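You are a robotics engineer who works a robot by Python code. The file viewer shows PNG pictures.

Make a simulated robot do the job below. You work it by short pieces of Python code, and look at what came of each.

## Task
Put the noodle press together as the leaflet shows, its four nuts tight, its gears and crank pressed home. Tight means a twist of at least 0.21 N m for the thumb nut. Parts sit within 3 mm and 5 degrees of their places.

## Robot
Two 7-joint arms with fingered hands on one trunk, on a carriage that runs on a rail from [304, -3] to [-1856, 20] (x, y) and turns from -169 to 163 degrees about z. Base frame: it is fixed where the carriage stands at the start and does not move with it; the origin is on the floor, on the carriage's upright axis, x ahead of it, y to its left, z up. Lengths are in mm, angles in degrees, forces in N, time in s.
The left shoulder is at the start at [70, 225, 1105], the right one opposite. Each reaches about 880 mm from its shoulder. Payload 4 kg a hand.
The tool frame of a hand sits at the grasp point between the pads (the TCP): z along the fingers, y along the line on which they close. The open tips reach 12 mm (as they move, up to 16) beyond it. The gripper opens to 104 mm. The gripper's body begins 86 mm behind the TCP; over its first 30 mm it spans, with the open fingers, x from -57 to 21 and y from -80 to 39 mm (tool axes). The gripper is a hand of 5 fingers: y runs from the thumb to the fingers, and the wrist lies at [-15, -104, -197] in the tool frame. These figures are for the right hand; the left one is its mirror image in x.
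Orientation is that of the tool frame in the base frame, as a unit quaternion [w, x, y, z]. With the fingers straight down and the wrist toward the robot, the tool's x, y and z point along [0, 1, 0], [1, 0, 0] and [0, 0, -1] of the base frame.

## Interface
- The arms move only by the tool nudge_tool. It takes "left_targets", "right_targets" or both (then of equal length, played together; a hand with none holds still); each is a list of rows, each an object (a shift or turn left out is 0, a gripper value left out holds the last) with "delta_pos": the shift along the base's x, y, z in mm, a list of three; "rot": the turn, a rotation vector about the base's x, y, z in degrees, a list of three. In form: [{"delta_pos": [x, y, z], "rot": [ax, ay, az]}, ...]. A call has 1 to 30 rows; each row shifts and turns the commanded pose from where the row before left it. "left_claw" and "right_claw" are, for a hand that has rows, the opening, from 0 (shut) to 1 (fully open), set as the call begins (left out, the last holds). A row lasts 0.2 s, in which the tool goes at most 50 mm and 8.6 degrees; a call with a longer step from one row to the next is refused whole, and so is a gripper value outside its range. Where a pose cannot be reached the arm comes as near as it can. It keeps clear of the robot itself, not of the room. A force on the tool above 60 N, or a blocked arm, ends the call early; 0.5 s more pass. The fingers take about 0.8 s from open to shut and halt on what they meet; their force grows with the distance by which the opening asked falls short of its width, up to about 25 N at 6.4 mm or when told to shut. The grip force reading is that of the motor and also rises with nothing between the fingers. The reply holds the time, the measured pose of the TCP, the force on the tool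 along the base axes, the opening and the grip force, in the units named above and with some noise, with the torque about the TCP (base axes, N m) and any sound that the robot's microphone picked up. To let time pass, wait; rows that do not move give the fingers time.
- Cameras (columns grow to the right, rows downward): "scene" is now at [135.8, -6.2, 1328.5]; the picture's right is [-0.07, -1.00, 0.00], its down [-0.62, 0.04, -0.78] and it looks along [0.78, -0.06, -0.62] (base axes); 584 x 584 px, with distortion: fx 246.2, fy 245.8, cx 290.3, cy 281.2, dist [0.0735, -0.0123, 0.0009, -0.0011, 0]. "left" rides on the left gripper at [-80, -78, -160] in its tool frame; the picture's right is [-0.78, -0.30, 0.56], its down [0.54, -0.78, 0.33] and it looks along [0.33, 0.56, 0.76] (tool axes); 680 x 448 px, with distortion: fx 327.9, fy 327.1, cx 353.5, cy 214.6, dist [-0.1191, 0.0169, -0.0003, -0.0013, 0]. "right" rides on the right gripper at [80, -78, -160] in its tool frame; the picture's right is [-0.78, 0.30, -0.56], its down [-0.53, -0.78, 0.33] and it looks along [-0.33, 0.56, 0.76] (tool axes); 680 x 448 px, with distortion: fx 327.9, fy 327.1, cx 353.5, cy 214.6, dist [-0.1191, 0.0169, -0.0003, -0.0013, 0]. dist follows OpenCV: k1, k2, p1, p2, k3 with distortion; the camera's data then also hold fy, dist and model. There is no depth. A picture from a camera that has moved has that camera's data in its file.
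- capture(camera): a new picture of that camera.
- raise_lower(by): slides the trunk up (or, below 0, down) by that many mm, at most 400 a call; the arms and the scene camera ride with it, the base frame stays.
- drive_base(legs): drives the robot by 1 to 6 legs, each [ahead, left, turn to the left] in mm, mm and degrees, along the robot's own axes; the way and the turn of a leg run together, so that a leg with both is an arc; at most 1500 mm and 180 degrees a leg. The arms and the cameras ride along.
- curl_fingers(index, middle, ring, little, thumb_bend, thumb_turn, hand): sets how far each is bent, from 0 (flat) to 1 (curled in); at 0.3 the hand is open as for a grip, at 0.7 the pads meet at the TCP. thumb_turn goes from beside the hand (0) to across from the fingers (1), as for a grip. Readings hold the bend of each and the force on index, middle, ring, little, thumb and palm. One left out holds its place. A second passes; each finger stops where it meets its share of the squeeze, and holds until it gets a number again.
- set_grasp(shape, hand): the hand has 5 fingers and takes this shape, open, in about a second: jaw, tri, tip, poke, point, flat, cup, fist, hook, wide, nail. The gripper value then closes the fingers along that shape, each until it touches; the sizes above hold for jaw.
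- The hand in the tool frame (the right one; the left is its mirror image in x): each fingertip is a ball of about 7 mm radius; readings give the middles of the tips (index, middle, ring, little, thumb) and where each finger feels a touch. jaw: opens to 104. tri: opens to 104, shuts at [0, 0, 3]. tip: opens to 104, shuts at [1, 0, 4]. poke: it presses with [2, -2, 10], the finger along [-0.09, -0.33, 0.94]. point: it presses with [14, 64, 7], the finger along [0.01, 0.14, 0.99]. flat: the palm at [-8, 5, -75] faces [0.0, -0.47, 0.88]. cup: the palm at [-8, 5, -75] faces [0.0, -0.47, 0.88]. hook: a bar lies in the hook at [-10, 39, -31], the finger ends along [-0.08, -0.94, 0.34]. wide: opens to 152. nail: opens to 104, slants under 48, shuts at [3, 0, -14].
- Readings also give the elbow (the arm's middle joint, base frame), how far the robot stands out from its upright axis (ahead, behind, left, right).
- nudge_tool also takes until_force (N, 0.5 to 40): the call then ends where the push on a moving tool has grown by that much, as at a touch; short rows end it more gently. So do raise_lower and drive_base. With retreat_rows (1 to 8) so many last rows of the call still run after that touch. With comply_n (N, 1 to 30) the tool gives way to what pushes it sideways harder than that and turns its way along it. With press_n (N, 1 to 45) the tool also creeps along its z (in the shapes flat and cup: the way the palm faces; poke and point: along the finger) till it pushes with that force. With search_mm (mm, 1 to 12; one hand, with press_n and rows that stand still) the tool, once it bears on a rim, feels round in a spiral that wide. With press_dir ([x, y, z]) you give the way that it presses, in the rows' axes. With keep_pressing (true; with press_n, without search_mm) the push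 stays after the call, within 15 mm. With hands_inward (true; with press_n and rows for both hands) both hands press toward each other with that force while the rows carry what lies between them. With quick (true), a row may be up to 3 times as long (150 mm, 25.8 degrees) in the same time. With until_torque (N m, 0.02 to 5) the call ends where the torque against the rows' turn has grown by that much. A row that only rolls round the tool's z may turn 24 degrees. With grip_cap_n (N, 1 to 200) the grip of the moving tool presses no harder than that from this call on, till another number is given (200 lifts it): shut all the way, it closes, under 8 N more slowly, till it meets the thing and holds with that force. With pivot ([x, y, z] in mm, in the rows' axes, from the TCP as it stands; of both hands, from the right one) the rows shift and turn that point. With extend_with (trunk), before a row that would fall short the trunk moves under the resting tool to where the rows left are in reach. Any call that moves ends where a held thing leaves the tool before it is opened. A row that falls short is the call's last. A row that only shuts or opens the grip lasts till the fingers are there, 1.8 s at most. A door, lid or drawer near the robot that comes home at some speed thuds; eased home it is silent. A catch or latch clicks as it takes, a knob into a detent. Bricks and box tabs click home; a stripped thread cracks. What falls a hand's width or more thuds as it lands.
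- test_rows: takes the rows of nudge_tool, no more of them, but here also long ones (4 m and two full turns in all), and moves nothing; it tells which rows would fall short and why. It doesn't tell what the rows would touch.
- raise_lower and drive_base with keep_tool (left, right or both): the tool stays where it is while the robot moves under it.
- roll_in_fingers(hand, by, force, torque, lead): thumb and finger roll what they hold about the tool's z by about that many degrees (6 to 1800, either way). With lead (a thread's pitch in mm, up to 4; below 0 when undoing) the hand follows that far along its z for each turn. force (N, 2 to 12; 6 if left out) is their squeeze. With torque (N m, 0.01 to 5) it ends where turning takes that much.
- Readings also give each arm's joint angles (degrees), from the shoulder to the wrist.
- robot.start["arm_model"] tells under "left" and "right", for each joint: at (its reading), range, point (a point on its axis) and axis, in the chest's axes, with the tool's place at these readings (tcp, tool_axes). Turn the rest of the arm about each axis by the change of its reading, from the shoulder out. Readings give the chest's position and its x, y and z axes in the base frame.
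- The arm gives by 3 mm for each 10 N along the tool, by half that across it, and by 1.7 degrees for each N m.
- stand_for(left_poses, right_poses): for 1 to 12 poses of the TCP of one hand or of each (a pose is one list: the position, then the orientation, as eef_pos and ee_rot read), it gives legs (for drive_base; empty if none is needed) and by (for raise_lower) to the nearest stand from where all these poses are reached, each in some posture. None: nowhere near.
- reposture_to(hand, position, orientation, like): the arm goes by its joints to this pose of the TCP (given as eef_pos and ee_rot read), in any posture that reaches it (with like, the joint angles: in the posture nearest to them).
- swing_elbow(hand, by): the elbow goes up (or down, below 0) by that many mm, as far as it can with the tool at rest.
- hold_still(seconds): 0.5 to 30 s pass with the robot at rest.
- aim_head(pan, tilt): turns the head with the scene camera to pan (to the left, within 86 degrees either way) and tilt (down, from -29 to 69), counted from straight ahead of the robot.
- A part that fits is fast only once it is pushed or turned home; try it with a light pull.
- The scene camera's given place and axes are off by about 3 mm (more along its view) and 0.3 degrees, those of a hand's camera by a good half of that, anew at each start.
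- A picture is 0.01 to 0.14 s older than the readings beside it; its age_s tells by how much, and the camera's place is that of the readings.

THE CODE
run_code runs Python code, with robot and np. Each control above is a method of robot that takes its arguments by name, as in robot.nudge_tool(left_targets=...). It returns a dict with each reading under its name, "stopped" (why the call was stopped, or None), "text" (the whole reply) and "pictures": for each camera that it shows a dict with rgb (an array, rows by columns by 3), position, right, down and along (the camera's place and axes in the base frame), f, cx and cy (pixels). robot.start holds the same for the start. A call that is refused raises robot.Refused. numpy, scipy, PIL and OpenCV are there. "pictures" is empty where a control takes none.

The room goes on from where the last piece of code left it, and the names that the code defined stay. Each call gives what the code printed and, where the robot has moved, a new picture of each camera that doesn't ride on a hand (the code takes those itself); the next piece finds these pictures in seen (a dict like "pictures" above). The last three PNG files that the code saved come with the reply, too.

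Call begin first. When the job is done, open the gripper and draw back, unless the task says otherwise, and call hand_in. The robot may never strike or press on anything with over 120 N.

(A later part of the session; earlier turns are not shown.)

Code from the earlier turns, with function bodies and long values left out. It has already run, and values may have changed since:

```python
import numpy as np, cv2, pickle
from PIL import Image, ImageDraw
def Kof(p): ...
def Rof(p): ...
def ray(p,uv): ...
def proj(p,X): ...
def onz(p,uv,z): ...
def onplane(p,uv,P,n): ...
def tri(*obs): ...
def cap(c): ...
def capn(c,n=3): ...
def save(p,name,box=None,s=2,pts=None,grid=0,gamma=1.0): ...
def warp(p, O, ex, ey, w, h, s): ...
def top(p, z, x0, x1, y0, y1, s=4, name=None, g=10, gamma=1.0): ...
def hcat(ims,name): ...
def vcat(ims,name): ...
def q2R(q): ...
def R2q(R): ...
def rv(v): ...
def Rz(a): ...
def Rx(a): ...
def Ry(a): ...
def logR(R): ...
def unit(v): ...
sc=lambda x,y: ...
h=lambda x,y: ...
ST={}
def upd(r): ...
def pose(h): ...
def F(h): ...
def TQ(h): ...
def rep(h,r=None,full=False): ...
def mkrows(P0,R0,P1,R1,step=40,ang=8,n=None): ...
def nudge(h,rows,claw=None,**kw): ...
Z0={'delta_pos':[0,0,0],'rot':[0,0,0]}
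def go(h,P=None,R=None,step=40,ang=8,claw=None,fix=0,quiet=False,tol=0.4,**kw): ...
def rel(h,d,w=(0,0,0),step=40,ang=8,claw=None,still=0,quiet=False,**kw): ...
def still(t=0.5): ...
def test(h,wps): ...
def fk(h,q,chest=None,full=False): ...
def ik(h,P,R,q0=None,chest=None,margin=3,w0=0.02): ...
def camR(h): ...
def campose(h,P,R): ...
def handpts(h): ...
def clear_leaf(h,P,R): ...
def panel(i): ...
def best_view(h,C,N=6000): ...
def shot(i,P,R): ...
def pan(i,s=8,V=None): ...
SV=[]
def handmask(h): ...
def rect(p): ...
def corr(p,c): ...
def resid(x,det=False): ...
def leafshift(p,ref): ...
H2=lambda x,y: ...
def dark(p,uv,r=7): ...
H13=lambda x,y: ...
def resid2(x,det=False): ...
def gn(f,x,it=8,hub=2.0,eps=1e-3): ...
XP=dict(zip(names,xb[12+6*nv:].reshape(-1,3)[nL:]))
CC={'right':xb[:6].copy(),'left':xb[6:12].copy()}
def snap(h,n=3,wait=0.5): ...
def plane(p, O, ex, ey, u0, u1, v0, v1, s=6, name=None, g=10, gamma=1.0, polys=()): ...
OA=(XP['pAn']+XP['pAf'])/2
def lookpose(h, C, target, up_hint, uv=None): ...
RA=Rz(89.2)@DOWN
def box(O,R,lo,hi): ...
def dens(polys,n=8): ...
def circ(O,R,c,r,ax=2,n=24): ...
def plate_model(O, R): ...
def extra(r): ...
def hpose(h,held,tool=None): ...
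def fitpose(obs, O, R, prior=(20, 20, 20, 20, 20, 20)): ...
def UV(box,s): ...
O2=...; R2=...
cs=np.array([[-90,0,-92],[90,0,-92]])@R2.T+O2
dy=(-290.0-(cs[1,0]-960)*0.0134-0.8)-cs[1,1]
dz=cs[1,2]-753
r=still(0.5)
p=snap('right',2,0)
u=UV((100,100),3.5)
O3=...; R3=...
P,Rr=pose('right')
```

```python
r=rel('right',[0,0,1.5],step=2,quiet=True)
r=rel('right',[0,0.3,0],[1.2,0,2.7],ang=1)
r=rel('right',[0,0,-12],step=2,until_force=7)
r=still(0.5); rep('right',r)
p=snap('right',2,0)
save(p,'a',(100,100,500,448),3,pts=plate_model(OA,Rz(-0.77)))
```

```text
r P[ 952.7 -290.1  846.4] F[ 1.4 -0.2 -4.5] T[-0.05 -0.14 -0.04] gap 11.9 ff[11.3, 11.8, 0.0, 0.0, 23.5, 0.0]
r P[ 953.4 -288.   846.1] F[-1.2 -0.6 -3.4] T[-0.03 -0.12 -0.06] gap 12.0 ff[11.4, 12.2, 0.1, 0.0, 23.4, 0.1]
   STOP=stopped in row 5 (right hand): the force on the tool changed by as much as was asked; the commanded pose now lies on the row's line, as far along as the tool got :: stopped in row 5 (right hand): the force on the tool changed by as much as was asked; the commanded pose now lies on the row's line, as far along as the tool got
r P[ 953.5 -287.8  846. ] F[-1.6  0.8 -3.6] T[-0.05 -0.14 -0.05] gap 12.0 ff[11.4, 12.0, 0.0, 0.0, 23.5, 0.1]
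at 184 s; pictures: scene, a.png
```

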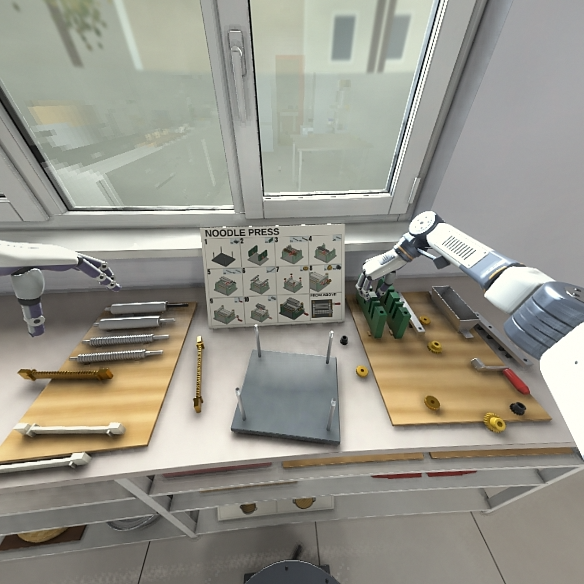

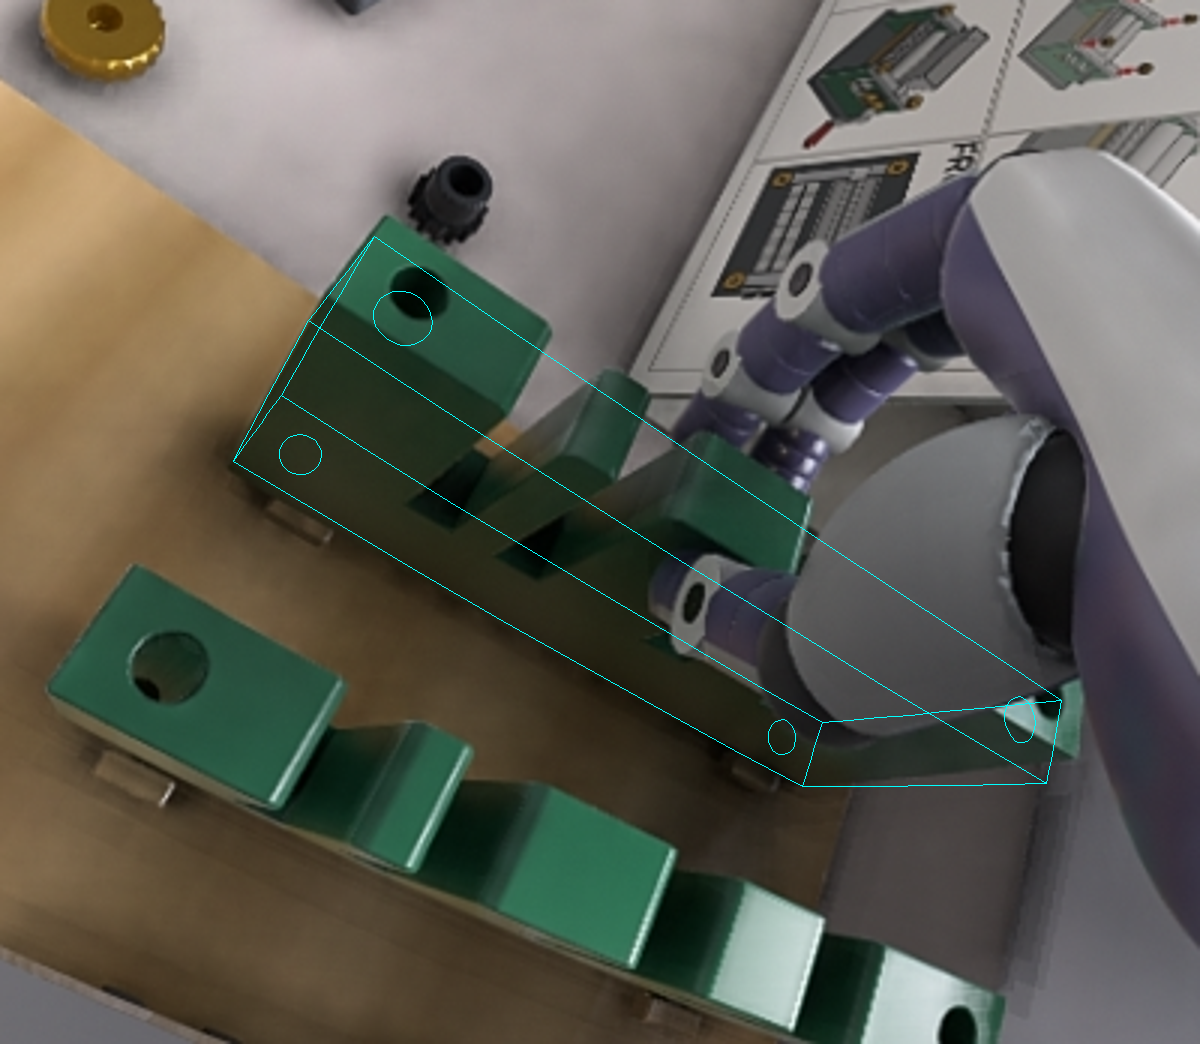

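```python
u=UV((100,100),3)
O3,R3=fitpose([(p,u(324,297),[-90,-10,0]),(p,u(385,215),[-90,10,0]),(p,u(419,292),[-78,0,0]),(p,u(234,461),[-90,-10,-92]),(p,u(408,502),[-54.5,-10,-56]),(p,u(453,528),[-43.5,-10,-56]),(p,u(496,556),[-32.5,-10,-56]),(p,u(538,580),[-21.5,-10,-56]),(p,u(1077,758),[90,-10,0]),(p,u(815,781),[90,-10,-92])],OA,Rz(-0.77))
P,Rr=pose('right'); print('TCP in plate',R3.T@(P-O3), O3, logR(R3))
print(np.array([[-90,0,-92],[90,0,-92]])@R3.T+O3, np.array([[-90,0,-92],[90,0,-92]])@Rz(-0.77).T+OA)
hcat([top(SV[2],759,860,1060,-330,-255,4),top(SV[8],759,860,1060,-330,-255,4),top(SV[19],759,860,1060,-330,-255,4),top(SV[20],759,860,1060,-330,-255,4),top(p,759,860,1060,-330,-255,4)],'a')
```

```text
fit d [-0.35  3.59  6.19 -2.75 -0.02  1.18] sd [0.15 0.33 0.56 0.24 0.22 0.17] res [-0.4, -0.0, 0.4, -0.7, -0.3, 0.9, -1.3, 0.7, 0.4, 0.0, 0.4, 0.0, 0.6, -0.9, 0.7, -0.9, -1.1, 0.3, 0.7, 0.6]
TCP in plate [-6.09 -1.13 -5.35] [ 959.58 -286.37  851.29] [-2.75 -0.    0.41]
[[ 869.6  -291.43  759.41]
 [1049.6  -290.14  759.38]] [[ 869.89 -288.75  753.1 ]
 [1049.88 -291.17  753.1 ]]
at 184 s; pictures: a.png
```

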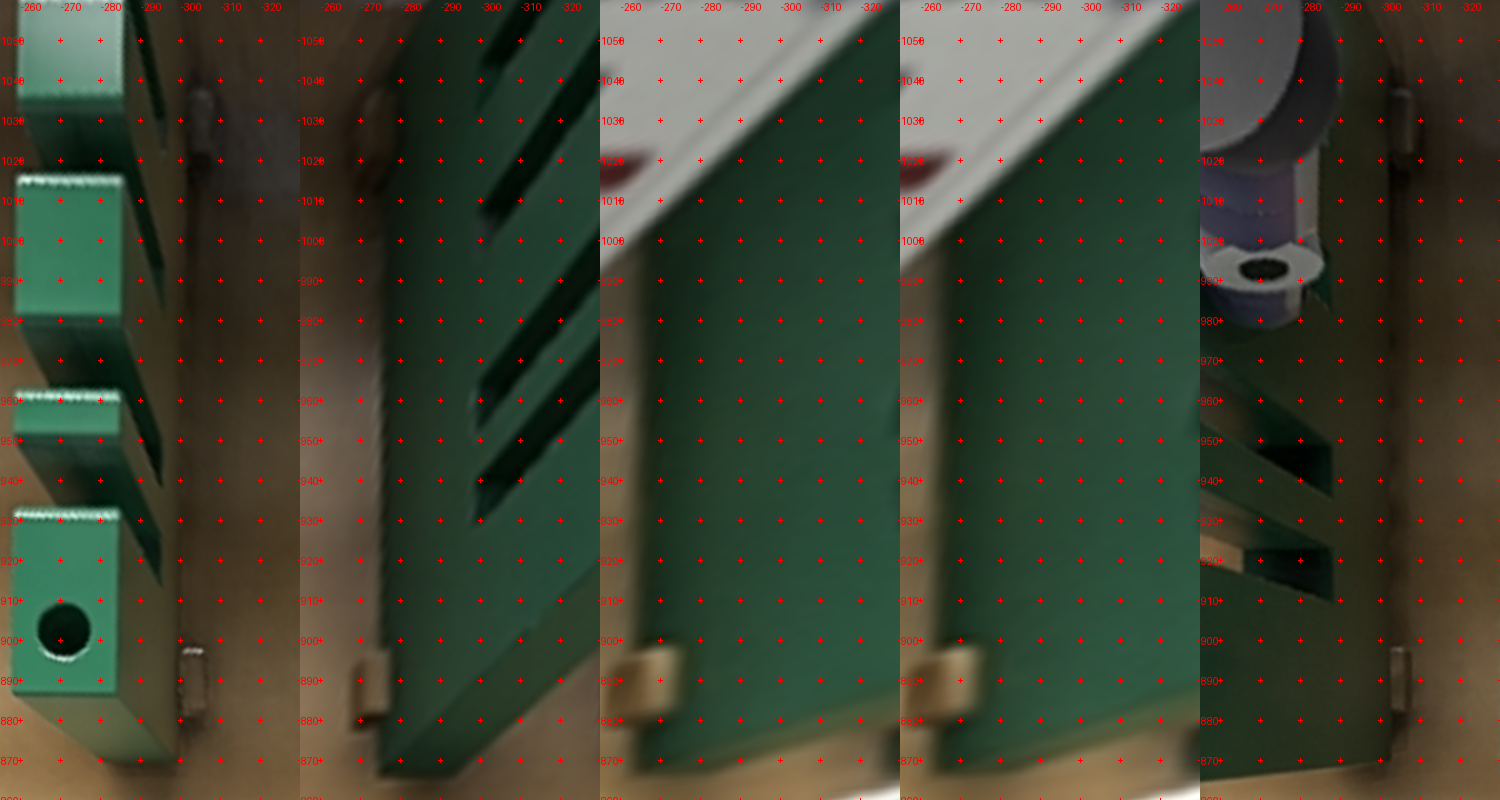

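```python
r=rel('right',[0,0,3],step=2,quiet=True)
r=rel('right',[0,-3.3,0],[2.6,0,-1.1],ang=1,step=1.5)
r=rel('right',[0,0,-14],step=2,until_force=7)
r=still(0.5); rep('right',r)
p=snap('right',2,0)
save(p,'a',(100,100,500,448),3,pts=plate_model(OA,Rz(-0.77)))
```

```text
r P[ 954.4 -292.   847.8] F[-0.8  0.7 -5.7] T[ 0.03 -0.02  0.01] gap 12.3 ff[11.1, 11.8, 0.1, 0.0, 22.6, 0.0]
r P[ 953.3 -292.1  837.5] F[-0.2  1.  -3.3] T[-0.01 -0.08  0.01] gap 12.4 ff[10.1, 12.7, 0.0, 0.0, 22.4, 0.1]
   STOP=stopped in row 7 (right hand): the force on the tool changed by as much as was asked; the commanded pose now lies on the row's line, as far along as the tool got :: stopped in row 7 (right hand): the force on the tool changed by as much as was asked; the commanded pose now lies on the row's line, as far along as the tool got
r P[ 953.3 -292.   837.5] F[-1.2 -0.6 -4.1] T[-0.01 -0.1   0.02] gap 12.4 ff[10.1, 12.6, 0.0, 0.0, 22.4, 0.1]
at 188 s; pictures: scene, a.png
```

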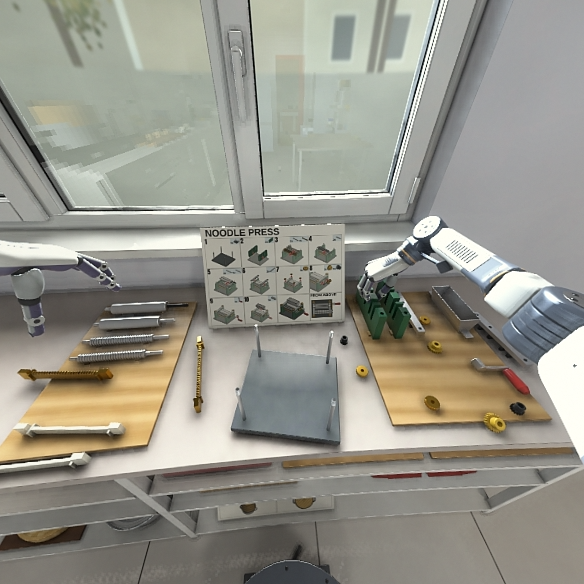

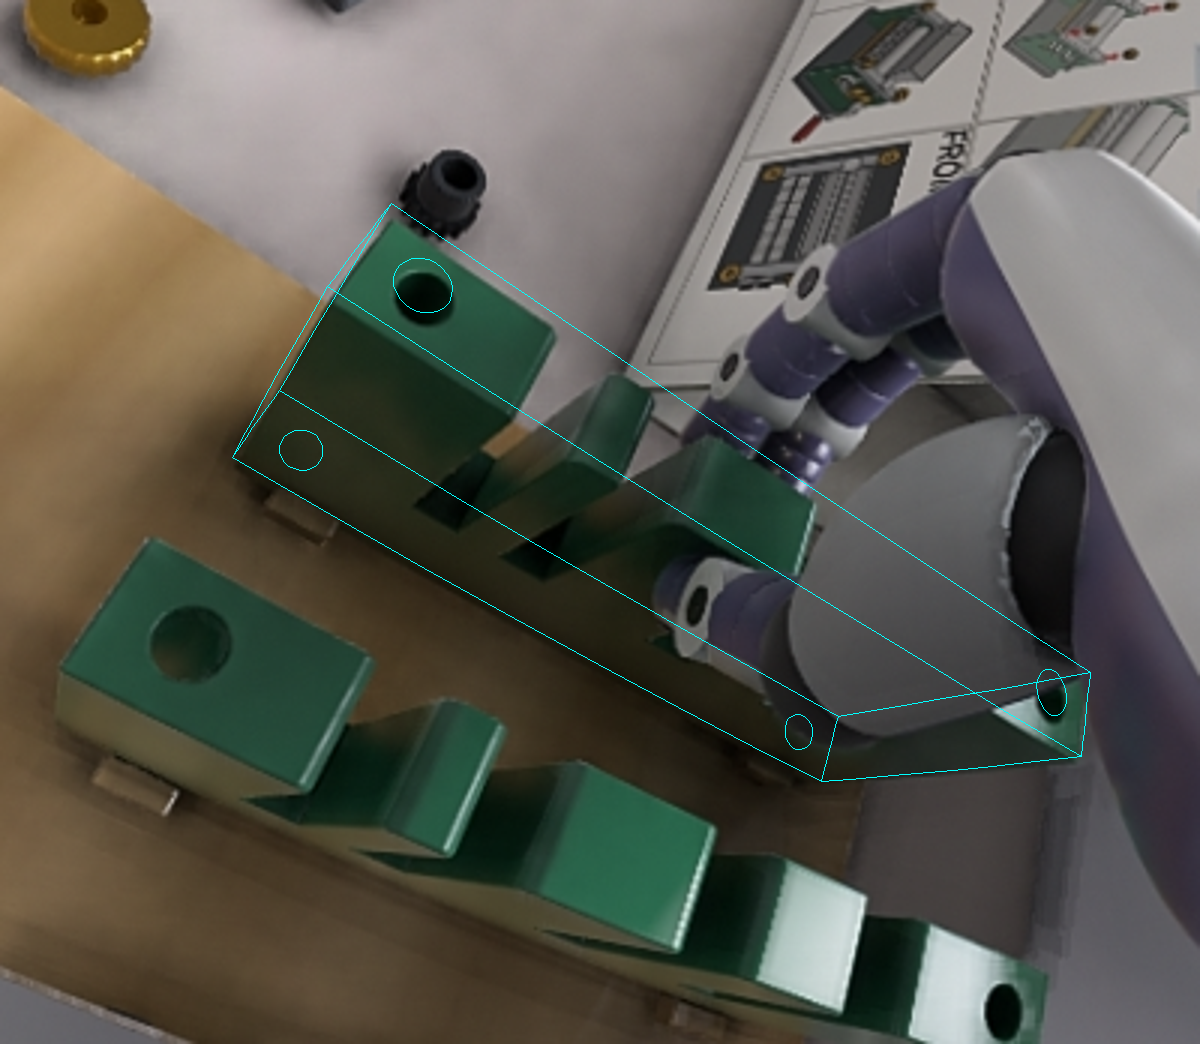

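```python
r=nudge('right',[Z0]*3,claw=0.36); rep('right',r)
go('right',[960,-290.5,880],RA,step=15,quiet=True)
upd(robot.set_grasp(shape='jaw',hand='right')); 
r=nudge('right',[Z0]*2,claw=0.36)
p=snap('right')
save(p,'a',(100,100,500,448),3,pts=plate_model(OA,Rz(-0.77)))
rep('right',full=True)
```

```text
r P[ 953.4 -293.6  837. ] F[-0.2  0.3  0.3] T[0.   0.01 0.  ] gap 37.9 ff[0.1, 0.1, 0.0, 0.0, 0.0, 0.1]
r P[ 960.4 -289.   880.9] F[ 0.5 -0.3  0.2] T[0.03 0.01 0.01] gap 35.2 ff[0.0, 0.1, 0.0, 0.0, 0.1, 0.1]
   j[81.1, 34.5, -73.5, 42.2, 113.5, -87.6, -83.5] z[0.004, 0.002, -1.0] y[0.012, 1.0, 0.002] elbow[655.0, -406.7, 1067.7]
   tips[[5.5, 25.0, 3.8], [-11.3, 25.4, 4.0], [-27.7, 25.8, 0.0], [-41.8, 28.8, -11.9], [0.4, -26.9, 2.8]]
at 195 s; pictures: scene, a.png
```

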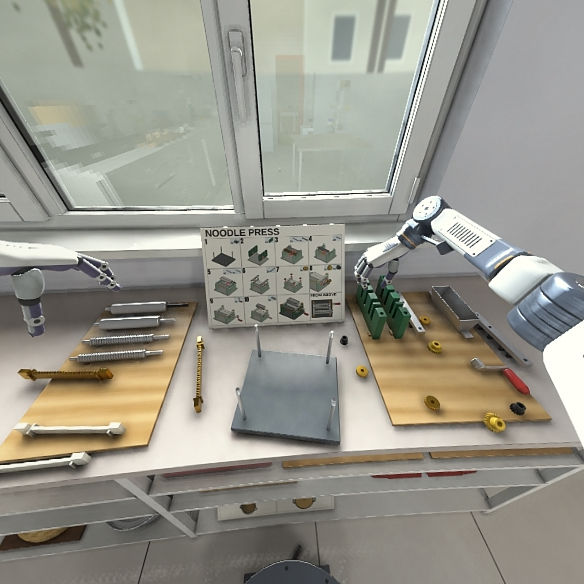

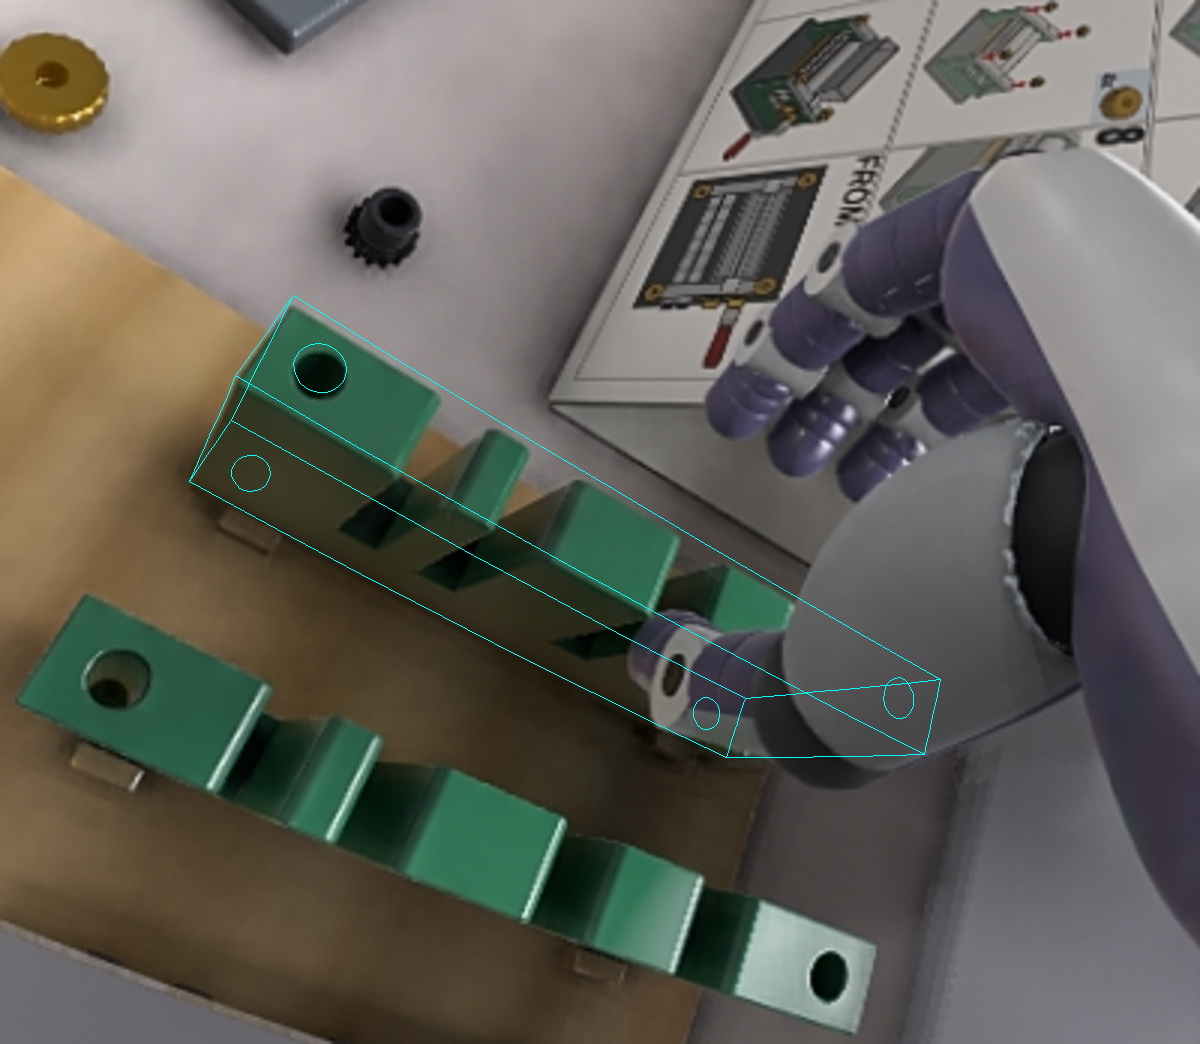

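```python
OA2=OA+[0.3,-1.2,0]
r=go('right',[960.5,-291.2,819],RA,step=10,until_force=5,claw=0.33)
r=go('right',[960.5,-291.2,819],RA,fix=2,quiet=True)
r=nudge('right',[Z0]*4,claw=0.0); rep('right',r,True)
Pg,Rg=pose('right'); held=(Rg.T@(OA2-Pg),Rg.T@Rz(-0.77))
p0=snap('right',2,0)
r=rel('right',[0,0,15],step=3,still=2)
p1=snap('right',2,0); r=still(3); rep('right',r,True); p2=snap('right',2,0)
hcat([save(q,'a',(140,130,500,400),1.7,pts=plate_model(*hpose('right',held,q['tool']))) for q in(p0,p1,p2)],'a')
```

```text
r P[ 959.8 -292.2  818.7] F[0.7 0.1 0.7] T[ 0.02 -0.01 -0.01] gap 32.5 ff[0.0, 0.0, 0.0, 0.1, 0.1, 0.1]
r P[ 960.2 -291.6  819.4] F[1.5 0.  0.6] T[-0.01 -0.02  0.2 ] gap 11.4 ff[12.5, 6.2, 3.9, 3.5, 25.2, 0.1]
   j[75.6, 32.6, -72.2, 38.3, 111.9, -84.5, -88.4] z[-0.002, 0.002, -1.0] y[0.012, 1.0, 0.002] elbow[653.3, -400.2, 1038.9]
   tips[[6.7, 14.2, 3.9], [-11.3, 14.8, 4.1], [-26.6, 13.9, 0.7], [-42.7, 13.7, -11.7], [0.5, -14.0, 3.1]]
r P[ 961.5 -292.2  832.8] F[ 0.  -0.1 -7.2] T[ 0.    0.02 -0.05] gap 10.7 ff[13.8, 7.2, 1.7, 0.5, 22.7, 0.0]
r P[ 961.5 -292.3  832.8] F[ 0.  -0.5 -6.4] T[0. 0. 0.] gap 9.7 ff[14.4, 6.3, 2.3, 2.2, 24.6, 0.1]
   j[77.5, 33.6, -74.8, 39.8, 114.2, -84.5, -87.0] z[-0.006, 0.002, -1.0] y[0.018, 1.0, 0.002] elbow[653.1, -402.5, 1049.9]
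   tips[[6.9, 14.2, 5.4], [-12.0, 12.9, 4.1], [-26.4, 14.5, -0.1], [-42.7, 12.3, -12.2], [1.5, -15.9, 3.4]]
at 206 s; pictures: scene, a.png
```

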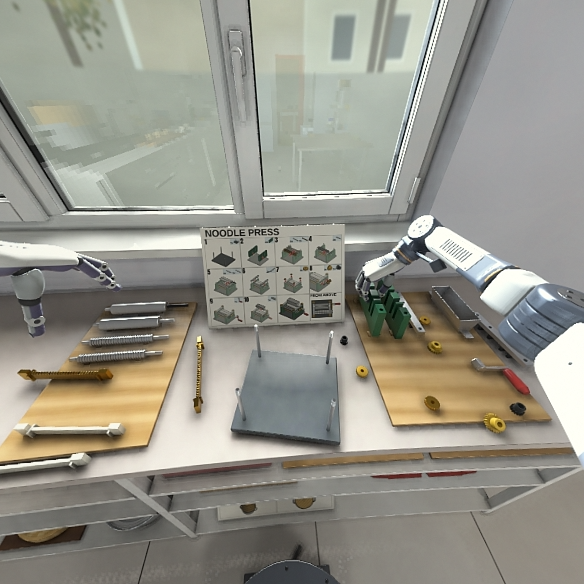

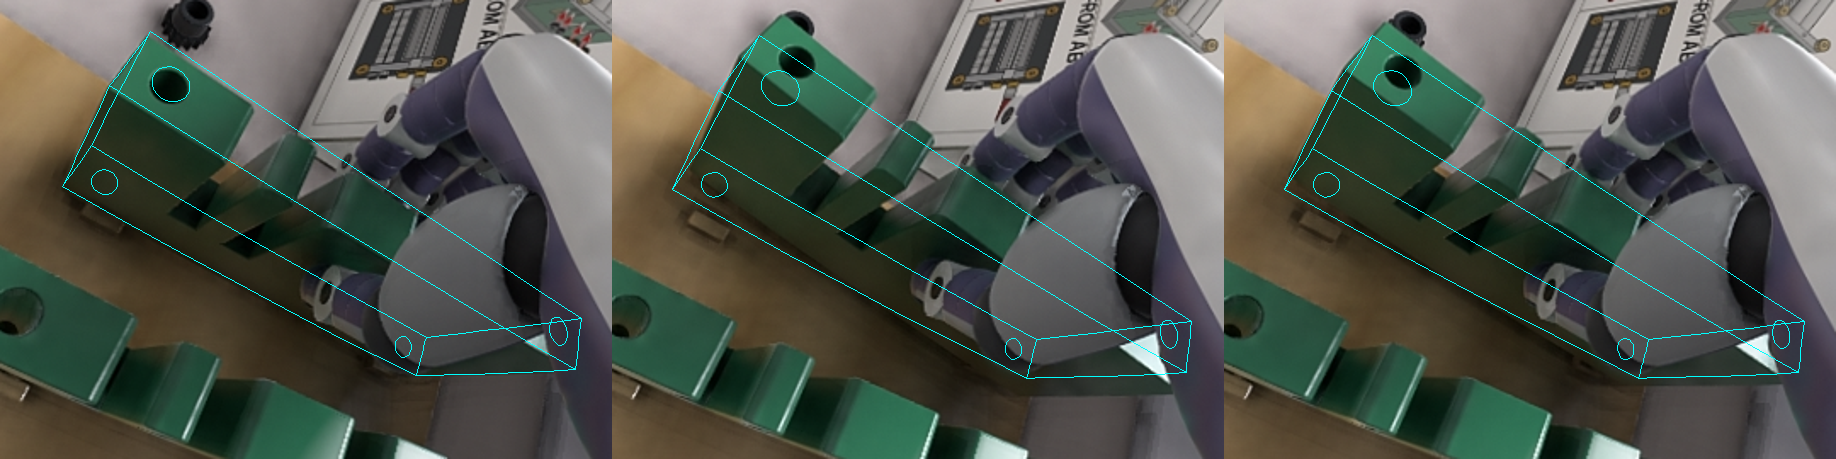

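```python
def blob(p,uv,r=16,th=25):
    g=cv2.GaussianBlur(p['rgb'][...,1].astype(np.float32),(0,0),0.8); u,v=int(uv[0]),int(uv[1])
    a=g[v-r-8:v+r+9,u-r-8:u+r+9]; hi=np.percentile(a,65); m=(a<0.45*hi).astype(np.uint8)
    m=cv2.morphologyEx(m,cv2.MORPH_OPEN,np.ones((5,5),np.uint8))
    n,lab,st,ce=cv2.connectedComponentsWithStats(m)
    k=1+np.argmin(np.linalg.norm(ce[1:]-(r+8),axis=1)); return ce[k]+[u-r-8,v-r-8],st[k,4]
r=rel('right',[0,0,8],step=3,still=1)
uv=np.array([140+(1402-1224)/1.7,130+70/1.7])
for k in range(10):
    still(0.5); q=cap('right'); uv,a=blob(q,uv); print(ST['t'],uv,a,ST['right_finger forces'],F('right'),ST['right_finger_gap'])
p=snap('right',2,0)
save(p,'a',(100,100,500,448),3.5,pts=plate_model(*hpose('right',held)))
```

```text
r P[ 959.5 -292.5  841.5] F[ 0.3  0.4 -7. ] T[ 0.   -0.03  0.02] gap 9.7 ff[14.2, 6.4, 2.3, 2.9, 25.1, 0.0]
207.1 [244.55 173.47] 288 [14.3, 6.3, 2.3, 3.0, 25.1, 0.1] [ 0.5 -0.3 -6.6] 9.7
207.6 [244.45 173.55] 284 [14.2, 6.4, 2.2, 3.0, 25.2, 0.1] [ 0.2 -0.1 -7.7] 9.7
208.1 [244.48 173.57] 285 [14.2, 6.4, 2.3, 3.0, 25.1, 0.1] [ 0.5 -0.4 -7.4] 9.7
208.7 [244.53 173.61] 281 [14.2, 6.4, 2.3, 3.0, 25.1, 0.0] [ 0.5  0.3 -7.1] 9.7
209.2 [249.03 176.7 ] 279 [13.9, 7.1, 2.7, 2.3, 25.2, 0.0] [ 0.3 -0.2 -7.5] 10.7
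209.7 [248.41 177.54] 285 [13.4, 6.6, 2.2, 1.9, 23.6, 0.0] [ 0.9 -0.1 -7.6] 10.6
210.2 [248.59 177.99] 284 [13.6, 6.0, 2.1, 1.8, 22.9, 0.1] [ 0.2 -0.1 -7.1] 10.7
210.7 [249.81 176.39] 284 [14.3, 5.9, 1.9, 2.5, 23.9, 0.0] [-0.1  0.3 -6.4] 10.7
211.2 [249.78 176.37] 285 [14.2, 5.9, 1.8, 2.5, 23.9, 0.0] [ 0.   0.6 -7. ] 10.7
211.7 [249.25 175.66] 283 [14.5, 5.4, 1.6, 2.7, 24.1, 0.1] [ 0.  -0.4 -8.5] 10.8
at 212 s; pictures: scene, a.png
```

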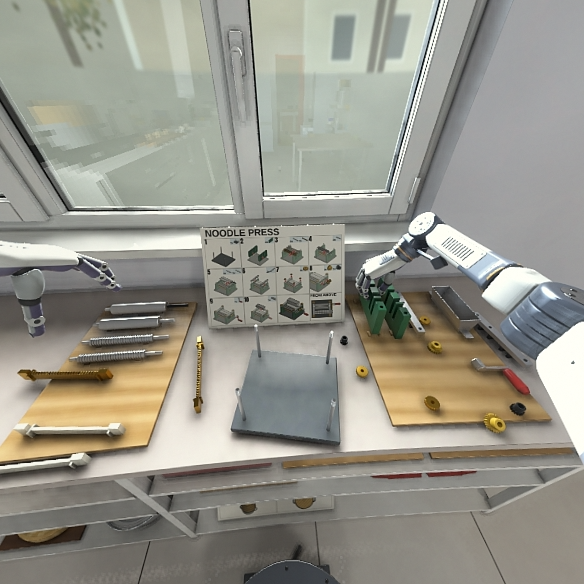

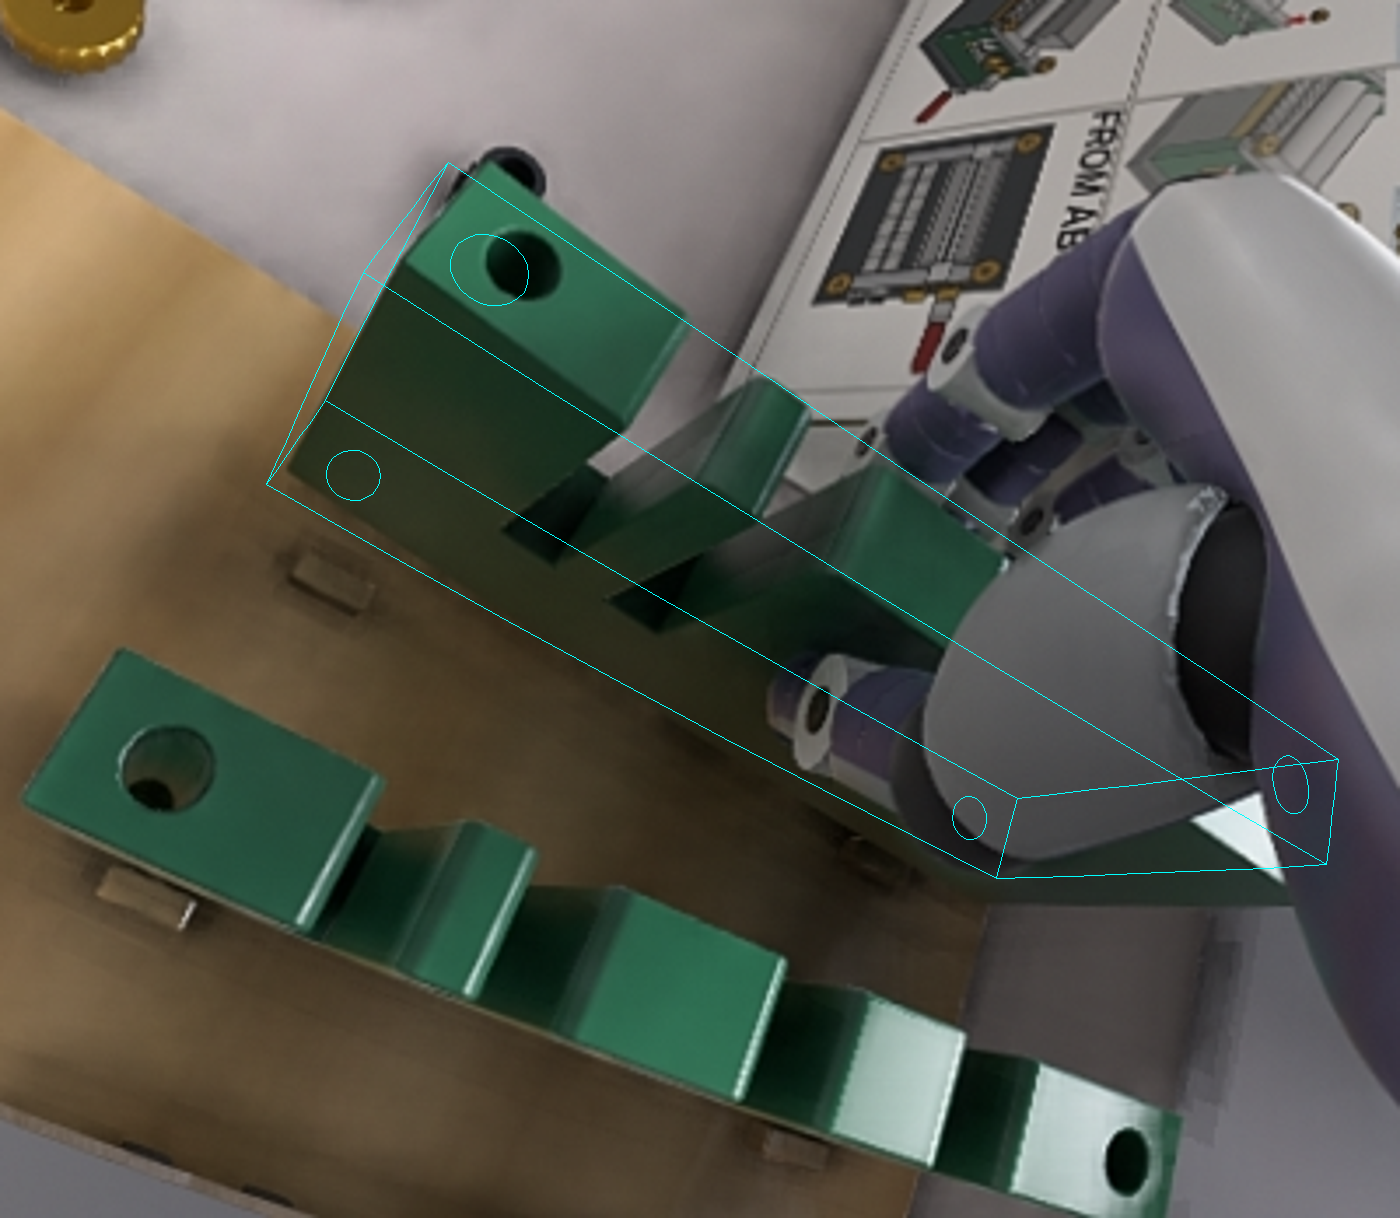

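```python
lib3=r'''
from scipy.ndimage import map_coordinates, gaussian_filter
class Body:
    def __init__(s,name):
        s.name=name; s.boxes=[]; s.cyls=[]; s.segs=[]; s.circs=[]; s.O=np.zeros(3); s.R=np.eye(3)
    def box(s,lo,hi,edges=True):
        lo=np.array(lo,float);hi=np.array(hi,float); s.boxes.append((lo,hi))
        if edges:
            for a in range(3):
                b,c=[(1,2),(2,0),(0,1)][a]
                for vb in(lo[b],hi[b]):
                    for vc in(lo[c],hi[c]):
                        p=np.zeros(3);q=np.zeros(3);p[a]=lo[a];q[a]=hi[a];p[b]=q[b]=vb;p[c]=q[c]=vc; s.segs.append((p,q))
        return s
    def cyl(s,ax,c,r,h0,h1,ends=(1,1),sil=True):
        c=np.array(c,float); s.cyls.append((ax,c,r,h0,h1,sil))
        for e,h in zip(ends,(h0,h1)):
            if e: cc=c.copy(); cc[ax]=h; s.circs.append((ax,cc,r*(e if e!=1 else 1)))
        return s
    def circ(s,ax,c,r): s.circs.append((ax,np.array(c,float),r)); return s
    def seg(s,p,q): s.segs.append((np.array(p,float),np.array(q,float))); return s
    def at(s,O,R):
        import copy; b=copy.copy(s); b.O=np.array(O,float); b.R=np.array(R); return b
    def W(s,m): return np.array(m,float)@s.R.T+s.O
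    def L(s,X): return (np.array(X,float)-s.O)@s.R
    def samples(s,C,ds=3.0):
        Cl=s.L(C); X=[];T=[]
        def add(p,q):
            l=np.linalg.norm(q-p); n=max(1,int(l/ds)); t=(np.arange(n)+.5)/n
            X.append(p+t[:,None]*(q-p)); T.append(np.tile((q-p)/l,(n,1)))
        for p,q in s.segs: add(p,q)
        for ax,c,r in s.circs:
            a,b=[(1,2),(2,0),(0,1)][ax]; n=max(14,int(2*np.pi*r/ds*1.5)); t=np.arange(n)*2*np.pi/n
            x=np.tile(c,(n,1)); x[:,a]+=r*np.cos(t); x[:,b]+=r*np.sin(t); tt=np.zeros((n,3)); tt[:,a]=-np.sin(t); tt[:,b]=np.cos(t); X.append(x);T.append(tt)
        for ax,c,r,h0,h1,sil in s.cyls:
            if not sil: continue
            a,b=[(1,2),(2,0),(0,1)][ax]; d=np.array([Cl[a]-c[a],Cl[b]-c[b]]); D=np.linalg.norm(d)
            if D<=r*1.05: continue
            t0=np.arctan2(d[1],d[0]); dt=np.arccos(r/D)
            for t in(t0-dt,t0+dt):
                p=c.copy(); p[a]+=r*np.cos(t); p[b]+=r*np.sin(t); q=p.copy(); p[ax]=h0;q[ax]=h1; add(p,q)
        return np.concatenate(X),np.concatenate(T)
    def hides(s,C,X,m=0.35):
        o=s.L(C); d=s.L(X)-o; hid=np.zeros(len(X),bool)
        with np.errstate(all='ignore'):
            for lo,hi in s.boxes:
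                t1=(lo+m-o)/d; t2=(hi-m-o)/d; tn=np.minimum(t1,t2).max(1); tf=np.maximum(t1,t2).min(1)
                hid|=(tn<tf)&(tn<1)&(tf>0)
            for ax,c,r,h0,h1,sil in s.cyls:
                a,b=[(1,2),(2,0),(0,1)][ax]; oo=np.array([o[a]-c[a],o[b]-c[b]]); dd=d[:,[a,b]]
                A=(dd**2).sum(1); B=dd@oo; Cc=oo@oo-(r-m)**2; q=B*B-A*Cc; sq=np.sqrt(np.maximum(q,0))
                t1=(h0+m-o[ax])/d[:,ax]; t2=(h1-m-o[ax])/d[:,ax]
                tn=np.maximum((-B-sq)/A,np.minimum(t1,t2)); tf=np.minimum((-B+sq)/A,np.maximum(t1,t2))
                hid|=(q>0)&(tn<tf)&(tn<1)&(tf>0)
        return hid
def handcaps(h,tool=None,tips=None):
    P,R=tool or pose(h); T=np.array(ST[h+'_fingertips'] if tips is None else tips,float).copy()
    sg=1 if h=='right' else -1; T[:,0]*=sg; caps=[]
    for i,xb in enumerate([8,-10,-27,-43]):
        t=T[i]; k=np.array([xb,30,-80.])
        if t[2]<-35: mid=np.array([t[0],22,-33.]); dip=np.array([t[0],-2,-33.])
        else:
            mid=np.array([t[0],22+0.78*max(t[1],0) if t[1]<40 else t[1]+4,-33.]); dip=np.array([t[0],t[1]+11,t[2]-11])
        caps+=[(k,mid,11),(mid,dip,10),(dip,t,8.5)]
    t=T[4]; ip=np.array([t[0],t[1]-10,t[2]-18]); mc=np.array([0,-24+0.55*t[1],-50.])
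    caps+=[(t,ip,9),(ip,mc,11),(mc,np.array([0,-26,-85.]),17),(np.array([0,-28,-70.]),np.array([-5,-25,-100.]),19)]
    for x in(3,-18,-38): caps.append((np.array([x,24,-88.]),np.array([x,-55,-135.]),17))
    caps+=[(np.array([-15,-60,-145.]),np.array([-15,-104,-197.]),45),(np.array([80,-78,-175.]),np.array([20,-100,-190.]),20)]
    f=lambda v:P+R@(v*[sg,1,1])
    return [(f(a),f(b),r) for a,b,r in caps]
def capshide(C,X,caps):
    hid=np.zeros(len(X),bool); d=X-C; L=np.linalg.norm(d,axis=1); d=d/L[:,None]
    for a,b,r in caps:
        n=max(2,int(np.linalg.norm(b-a)/r*2.5)+1)
        for t in np.linspace(0,1,n):
            c=a+t*(b-a)-C
            if np.linalg.norm(c)<r+8: continue
            s=np.clip(d@c,0,L); hid|=np.linalg.norm(c-d*s[:,None],axis=1)<r
    return hid
def snap(h,n=2,wait=0.5):
    if wait: still(wait)
    p=capn(h,n)
    if h in CC: p=corr(p,CC[h]); p['tool']=pose(h)
    p['h']=h; p['tools']={k:pose(k) for k in('left','right')}; p['caps']=handcaps('left')+handcaps('right'); p['id']=len(SV); SV.append(p); return p
def visible(p,b,allb,ds=3.0):
    C=p['position']; Xl,Tl=b.samples(C,ds); X=b.W(Xl); uv=proj(p,X); Hh,Ww=p['rgb'].shape[:2]
    ok=(uv[:,0]>4)&(uv[:,0]<Ww-5)&(uv[:,1]>4)&(uv[:,1]<Hh-5)
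    Xl,Tl,X=Xl[ok],Tl[ok],X[ok]; hid=capshide(C,X,p.get('caps',[]))
    for o in allb: hid|=o.hides(C,X)
    return Xl[~hid],Tl[~hid]
def edgesearch(p,uv,nrm,k):
    if 'lg' not in p: p['lg']=gaussian_filter(np.sqrt(p['rgb'].astype(np.float32)+6),(0.6,0.6,0))
    t=np.arange(-k-1,k+1.01,0.5); tan=np.stack([-nrm[:,1],nrm[:,0]],1); pr=0
    for a in(-1,0,1):
        q=uv[:,None,:]+t[None,:,None]*nrm[:,None,:]+a*tan[:,None,:]
        pr=pr+np.stack([map_coordinates(p['lg'][...,c],[q[...,1],q[...,0]],order=1,mode='nearest') for c in range(3)],-1)/3
    g=pr[:,2:]-pr[:,:-2]; gm=g.mean(2,keepdims=True); g=np.sqrt((gm**2).sum(2)+2.5*((g-gm)**2).sum(2)); t=t[1:-1]
    pk=np.zeros_like(g,bool); pk[:,1:-1]=(g[:,1:-1]>=g[:,:-2])&(g[:,1:-1]>=g[:,2:])
    sc=np.sqrt(g)*pk*np.exp(-.5*(t/(0.8*k))**2); i=np.clip(sc.argmax(1),1,len(t)-2); n=np.arange(len(uv))
    a,b,c=g[n,i-1],g[n,i],g[n,i+1]; d=t[i]+0.25*np.clip((a-c)/np.minimum(a-2*b+c,-1e-6),-2,2)
    w=np.clip((b-0.08)/0.35,0,1)*pk[n,i]
    return d,w
def efit(ps,b,fixed=(),prior=(5,5,5,4,4,4),ks=(7,5,3,2,1.5),cam=(0.8,0.12),occl=(),verbose=True,ds=3.0):
    # fits the pose of body b (or None) and a small correction of each picture's camera, fixed bodies being known
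    nb=6; x=np.zeros(nb+6*len(ps)); pri=np.r_[prior,np.tile([cam[0]]*3+[cam[1]]*3,len(ps))]
    def state(x):
        bb=b.at(b.O+b.R@x[:3],b.R@rv(x[3:6])) if b is not None else None
        return bb,[corr(p,x[nb+6*i:nb+6*i+6]) for i,p in enumerate(ps)]
    for p in ps: edgesearch(p,np.zeros((1,2)),np.ones((1,2)),2)
    for k in ks:
        bb,qs=state(x); allb=list(fixed)+([bb] if bb else []); data=[]
        for i,q in enumerate(qs):
            for o in allb:
                Xl,Tl=visible(q,o,allb+list(occl),ds if o is bb else ds*1.5)
                if len(Xl)<3: continue
                uv=proj(q,o.W(Xl)); t=proj(q,o.W(Xl+Tl*.2))-uv; t/=np.linalg.norm(t,axis=1)[:,None]+1e-9; nrm=np.stack([-t[:,1],t[:,0]],1)
                d,w=edgesearch(q,uv,nrm,k if o is bb else min(k,4))
                data.append((i,o is bb,Xl if o is bb else o.W(Xl),uv+d[:,None]*nrm,nrm,w))
        def f(x):
            bb,qs=state(x)
            return np.concatenate([((proj(qs[i],bb.W(X) if mv else X)-m)*n).sum(1) for i,mv,X,m,n,w in data])
        w0=np.concatenate([d[5] for d in data])
        J=None
        for it in range(4):
            r=f(x)
            if J is None: J=np.array([(f(x+1e-3*e)-r)/1e-3 for e in np.eye(len(x))]).T
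            c=max(0.5,k*0.4); w=w0/(1+(r/c)**2)/(1.0**2)/3
            Hs=(J*w[:,None]).T@J+np.diag(1/pri**2); x=x-np.linalg.solve(Hs,(J*w[:,None]).T@r+x/pri**2)
    r=f(x); mv=np.concatenate([np.full(len(d[5]),d[1]) for d in data]); sd=np.sqrt(np.diag(np.linalg.inv(Hs)))
    if verbose:
        fr=lambda m:(((np.abs(r)<0.8)&(w0>0.3))[m].sum(),m.sum())
        print('efit d',x[:6] if b is not None else '','sd',sd[:6] if b is not None else '','inl %d/%d'%fr(mv),'fixed %d/%d'%fr(~mv),'cam',[np.round(x[nb+6*i:nb+6*i+6],1).tolist() for i in range(len(ps))])
    return state(x)
def show(p,bodies,name=None,box=None,s=3,gamma=1.0,occl=(),around=None,pad=25,size=None,dots=True):
    if box is None:
        if around is None: around=bodies[0].W(bodies[0].samples(p['position'])[0])
        uv=proj(p,np.array(around,float).reshape(-1,3)); uv=uv[uv[:,0]>-9000]; Hh,Ww=p['rgb'].shape[:2]
        box=(max(0,uv[:,0].min()-pad),max(0,uv[:,1].min()-pad),min(Ww,uv[:,0].max()+pad),min(Hh,uv[:,1].max()+pad))
    box=tuple(int(v) for v in box)
    if size: s=size/max(box[2]-box[0],box[3]-box[1])
    a=p['rgb']
    if gamma!=1: a=(255*(a/255.)**gamma).astype(np.uint8)
    im=Image.fromarray(a).crop(box).resize((int((box[2]-box[0])*s),int((box[3]-box[1])*s)),Image.BICUBIC); d=ImageDraw.Draw(im)
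    if dots:
      for j,b in enumerate(bodies):
        Xl,_=visible(p,b,list(bodies)+list(occl),1.6)
        if len(Xl)==0: continue
        for u,v in (proj(p,b.W(Xl))+.5-box[:2])*s: d.rectangle([u-.5,v-.5,u+.5,v+.5],fill=(255,0,255) if j==0 else (0,255,255))
    d.text((2,2),'%s #%s box%s s%.2f'%(p.get('h'),p.get('id'),box[:2],s),fill=(255,0,0))
    if name: im.save(name+'.png')
    return im
'''
open('lib3.py','w').write(lib3); exec(lib3)
SLOTS=[-49,-27,13,47]
PL=Body('plate'); PL.box([-90,-10,-92],[90,10,-55.2],False)
xs=[-90]+[v for s_u in SLOTS for v in(s_u-5.5,s_u+5.5)]+[90]
for i in range(5): PL.box([xs[2*i],-10,-57],[xs[2*i+1],10,0],False)
for y in(-9.8,9.8):
    PL.seg([-90,y,-92],[90,y,-92]); PL.seg([-90,y,-92],[-90,y,0]); PL.seg([90,y,-92],[90,y,0])
    for i in range(5): PL.seg([xs[2*i]+(2 if i else 0),y,0],[xs[2*i+1]-(2 if i<4 else 0),y,0])
    for s_u in SLOTS: PL.seg([s_u-5.5,y,-56],[s_u+5.5,y,-56]); PL.seg([s_u-5.5,y,-56],[s_u-5.5,y,-3]); PL.seg([s_u+5.5,y,-56],[s_u+5.5,y,-3])
for x in(-90,90):
    for z in(0,-92): PL.seg([x,-10,z],[x,10,z])
for x in(-78,78):
    for z in(0,-92): PL.circ(2,[x,0,z],4.8)
# base: origin in the middle of its top face
BS=Body('base'); BS.box([-98,-113,-12],[98,113,0])
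for a in(-78,78):
    for b in(-89,89): BS.cyl(2,[a,b,0],4,0,122,(0,0)); BS.circ(2,[a,b,123],3.1)
base=BS.at([742.7,-31,755.3],Rz(-10.7))
print(base.L([XP[k] for k in['cFL','cFR','cNL','cNR','sFL','sFR','sNL','sNR']]))
pl=PL.at(*hpose('right',held))
q=snap('right',2,0)
pl2,(q2,)=efit([q],pl,ks=(12,9,7,5,3,2,1.5),cam=(0.01,0.01))
show(q2,[pl2],'a',s=3.5,gamma=0.7)
base2,qs=efit([SV[i] for i in(0,6,7,8,12,13,14)],base,cam=(0.4,0.06))
print(base2.O,logR(base2.R))
hcat([show(qs[0],[base2],s=2.5),show(qs[5],[base2],s=2.5)],'b')
```

```text
[[  97.22  113.64    0.95]
 [  98.38 -113.56   -0.06]
 [ -98.41  113.01    0.38]
 [ -99.04 -112.86   -1.7 ]
 [  78.     89.56  124.43]
 [  78.21  -89.23  122.63]
 [ -77.86   89.62  124.47]
 [ -78.51  -89.8   122.39]]
efit d [ 2.94 -0.8  -2.51 -0.29  0.84 -3.6 ] sd [0.15 0.26 0.52 0.18 0.21 0.14] inl 240/267 fixed 0/0 cam [[-0.0, -0.0, -0.0, 0.0, -0.0, -0.0]]
efit d [-1.62 -0.09  3.69  0.07  0.86 -0.12] sd [0.21 0.22 0.24 0.05 0.05 0.03] inl 2816/3885 fixed 0/0 cam [[0.0, 0.0, 0.2, 0.0, 0.0, 0.0], [-0.2, -0.5, -0.1, 0.0, -0.0, 0.1], [-0.0, -0.7, 0.1, 0.1, 0.0, 0.1], [-0.4, -0.2, -0.0, 0.0, -0.0, 0.0], [0.1, -0.1, 0.2, 0.0, -0.0, -0.0], [0.4, -0.5, 0.1, 0.1, 0.0, -0.1], [0.2, 0.2, -0.5, -0.1, 0.1, -0.0]]
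[741.09 -30.79 758.99] [  0.15   0.85 -10.82]
at 212 s; pictures: a.png, b.png
```

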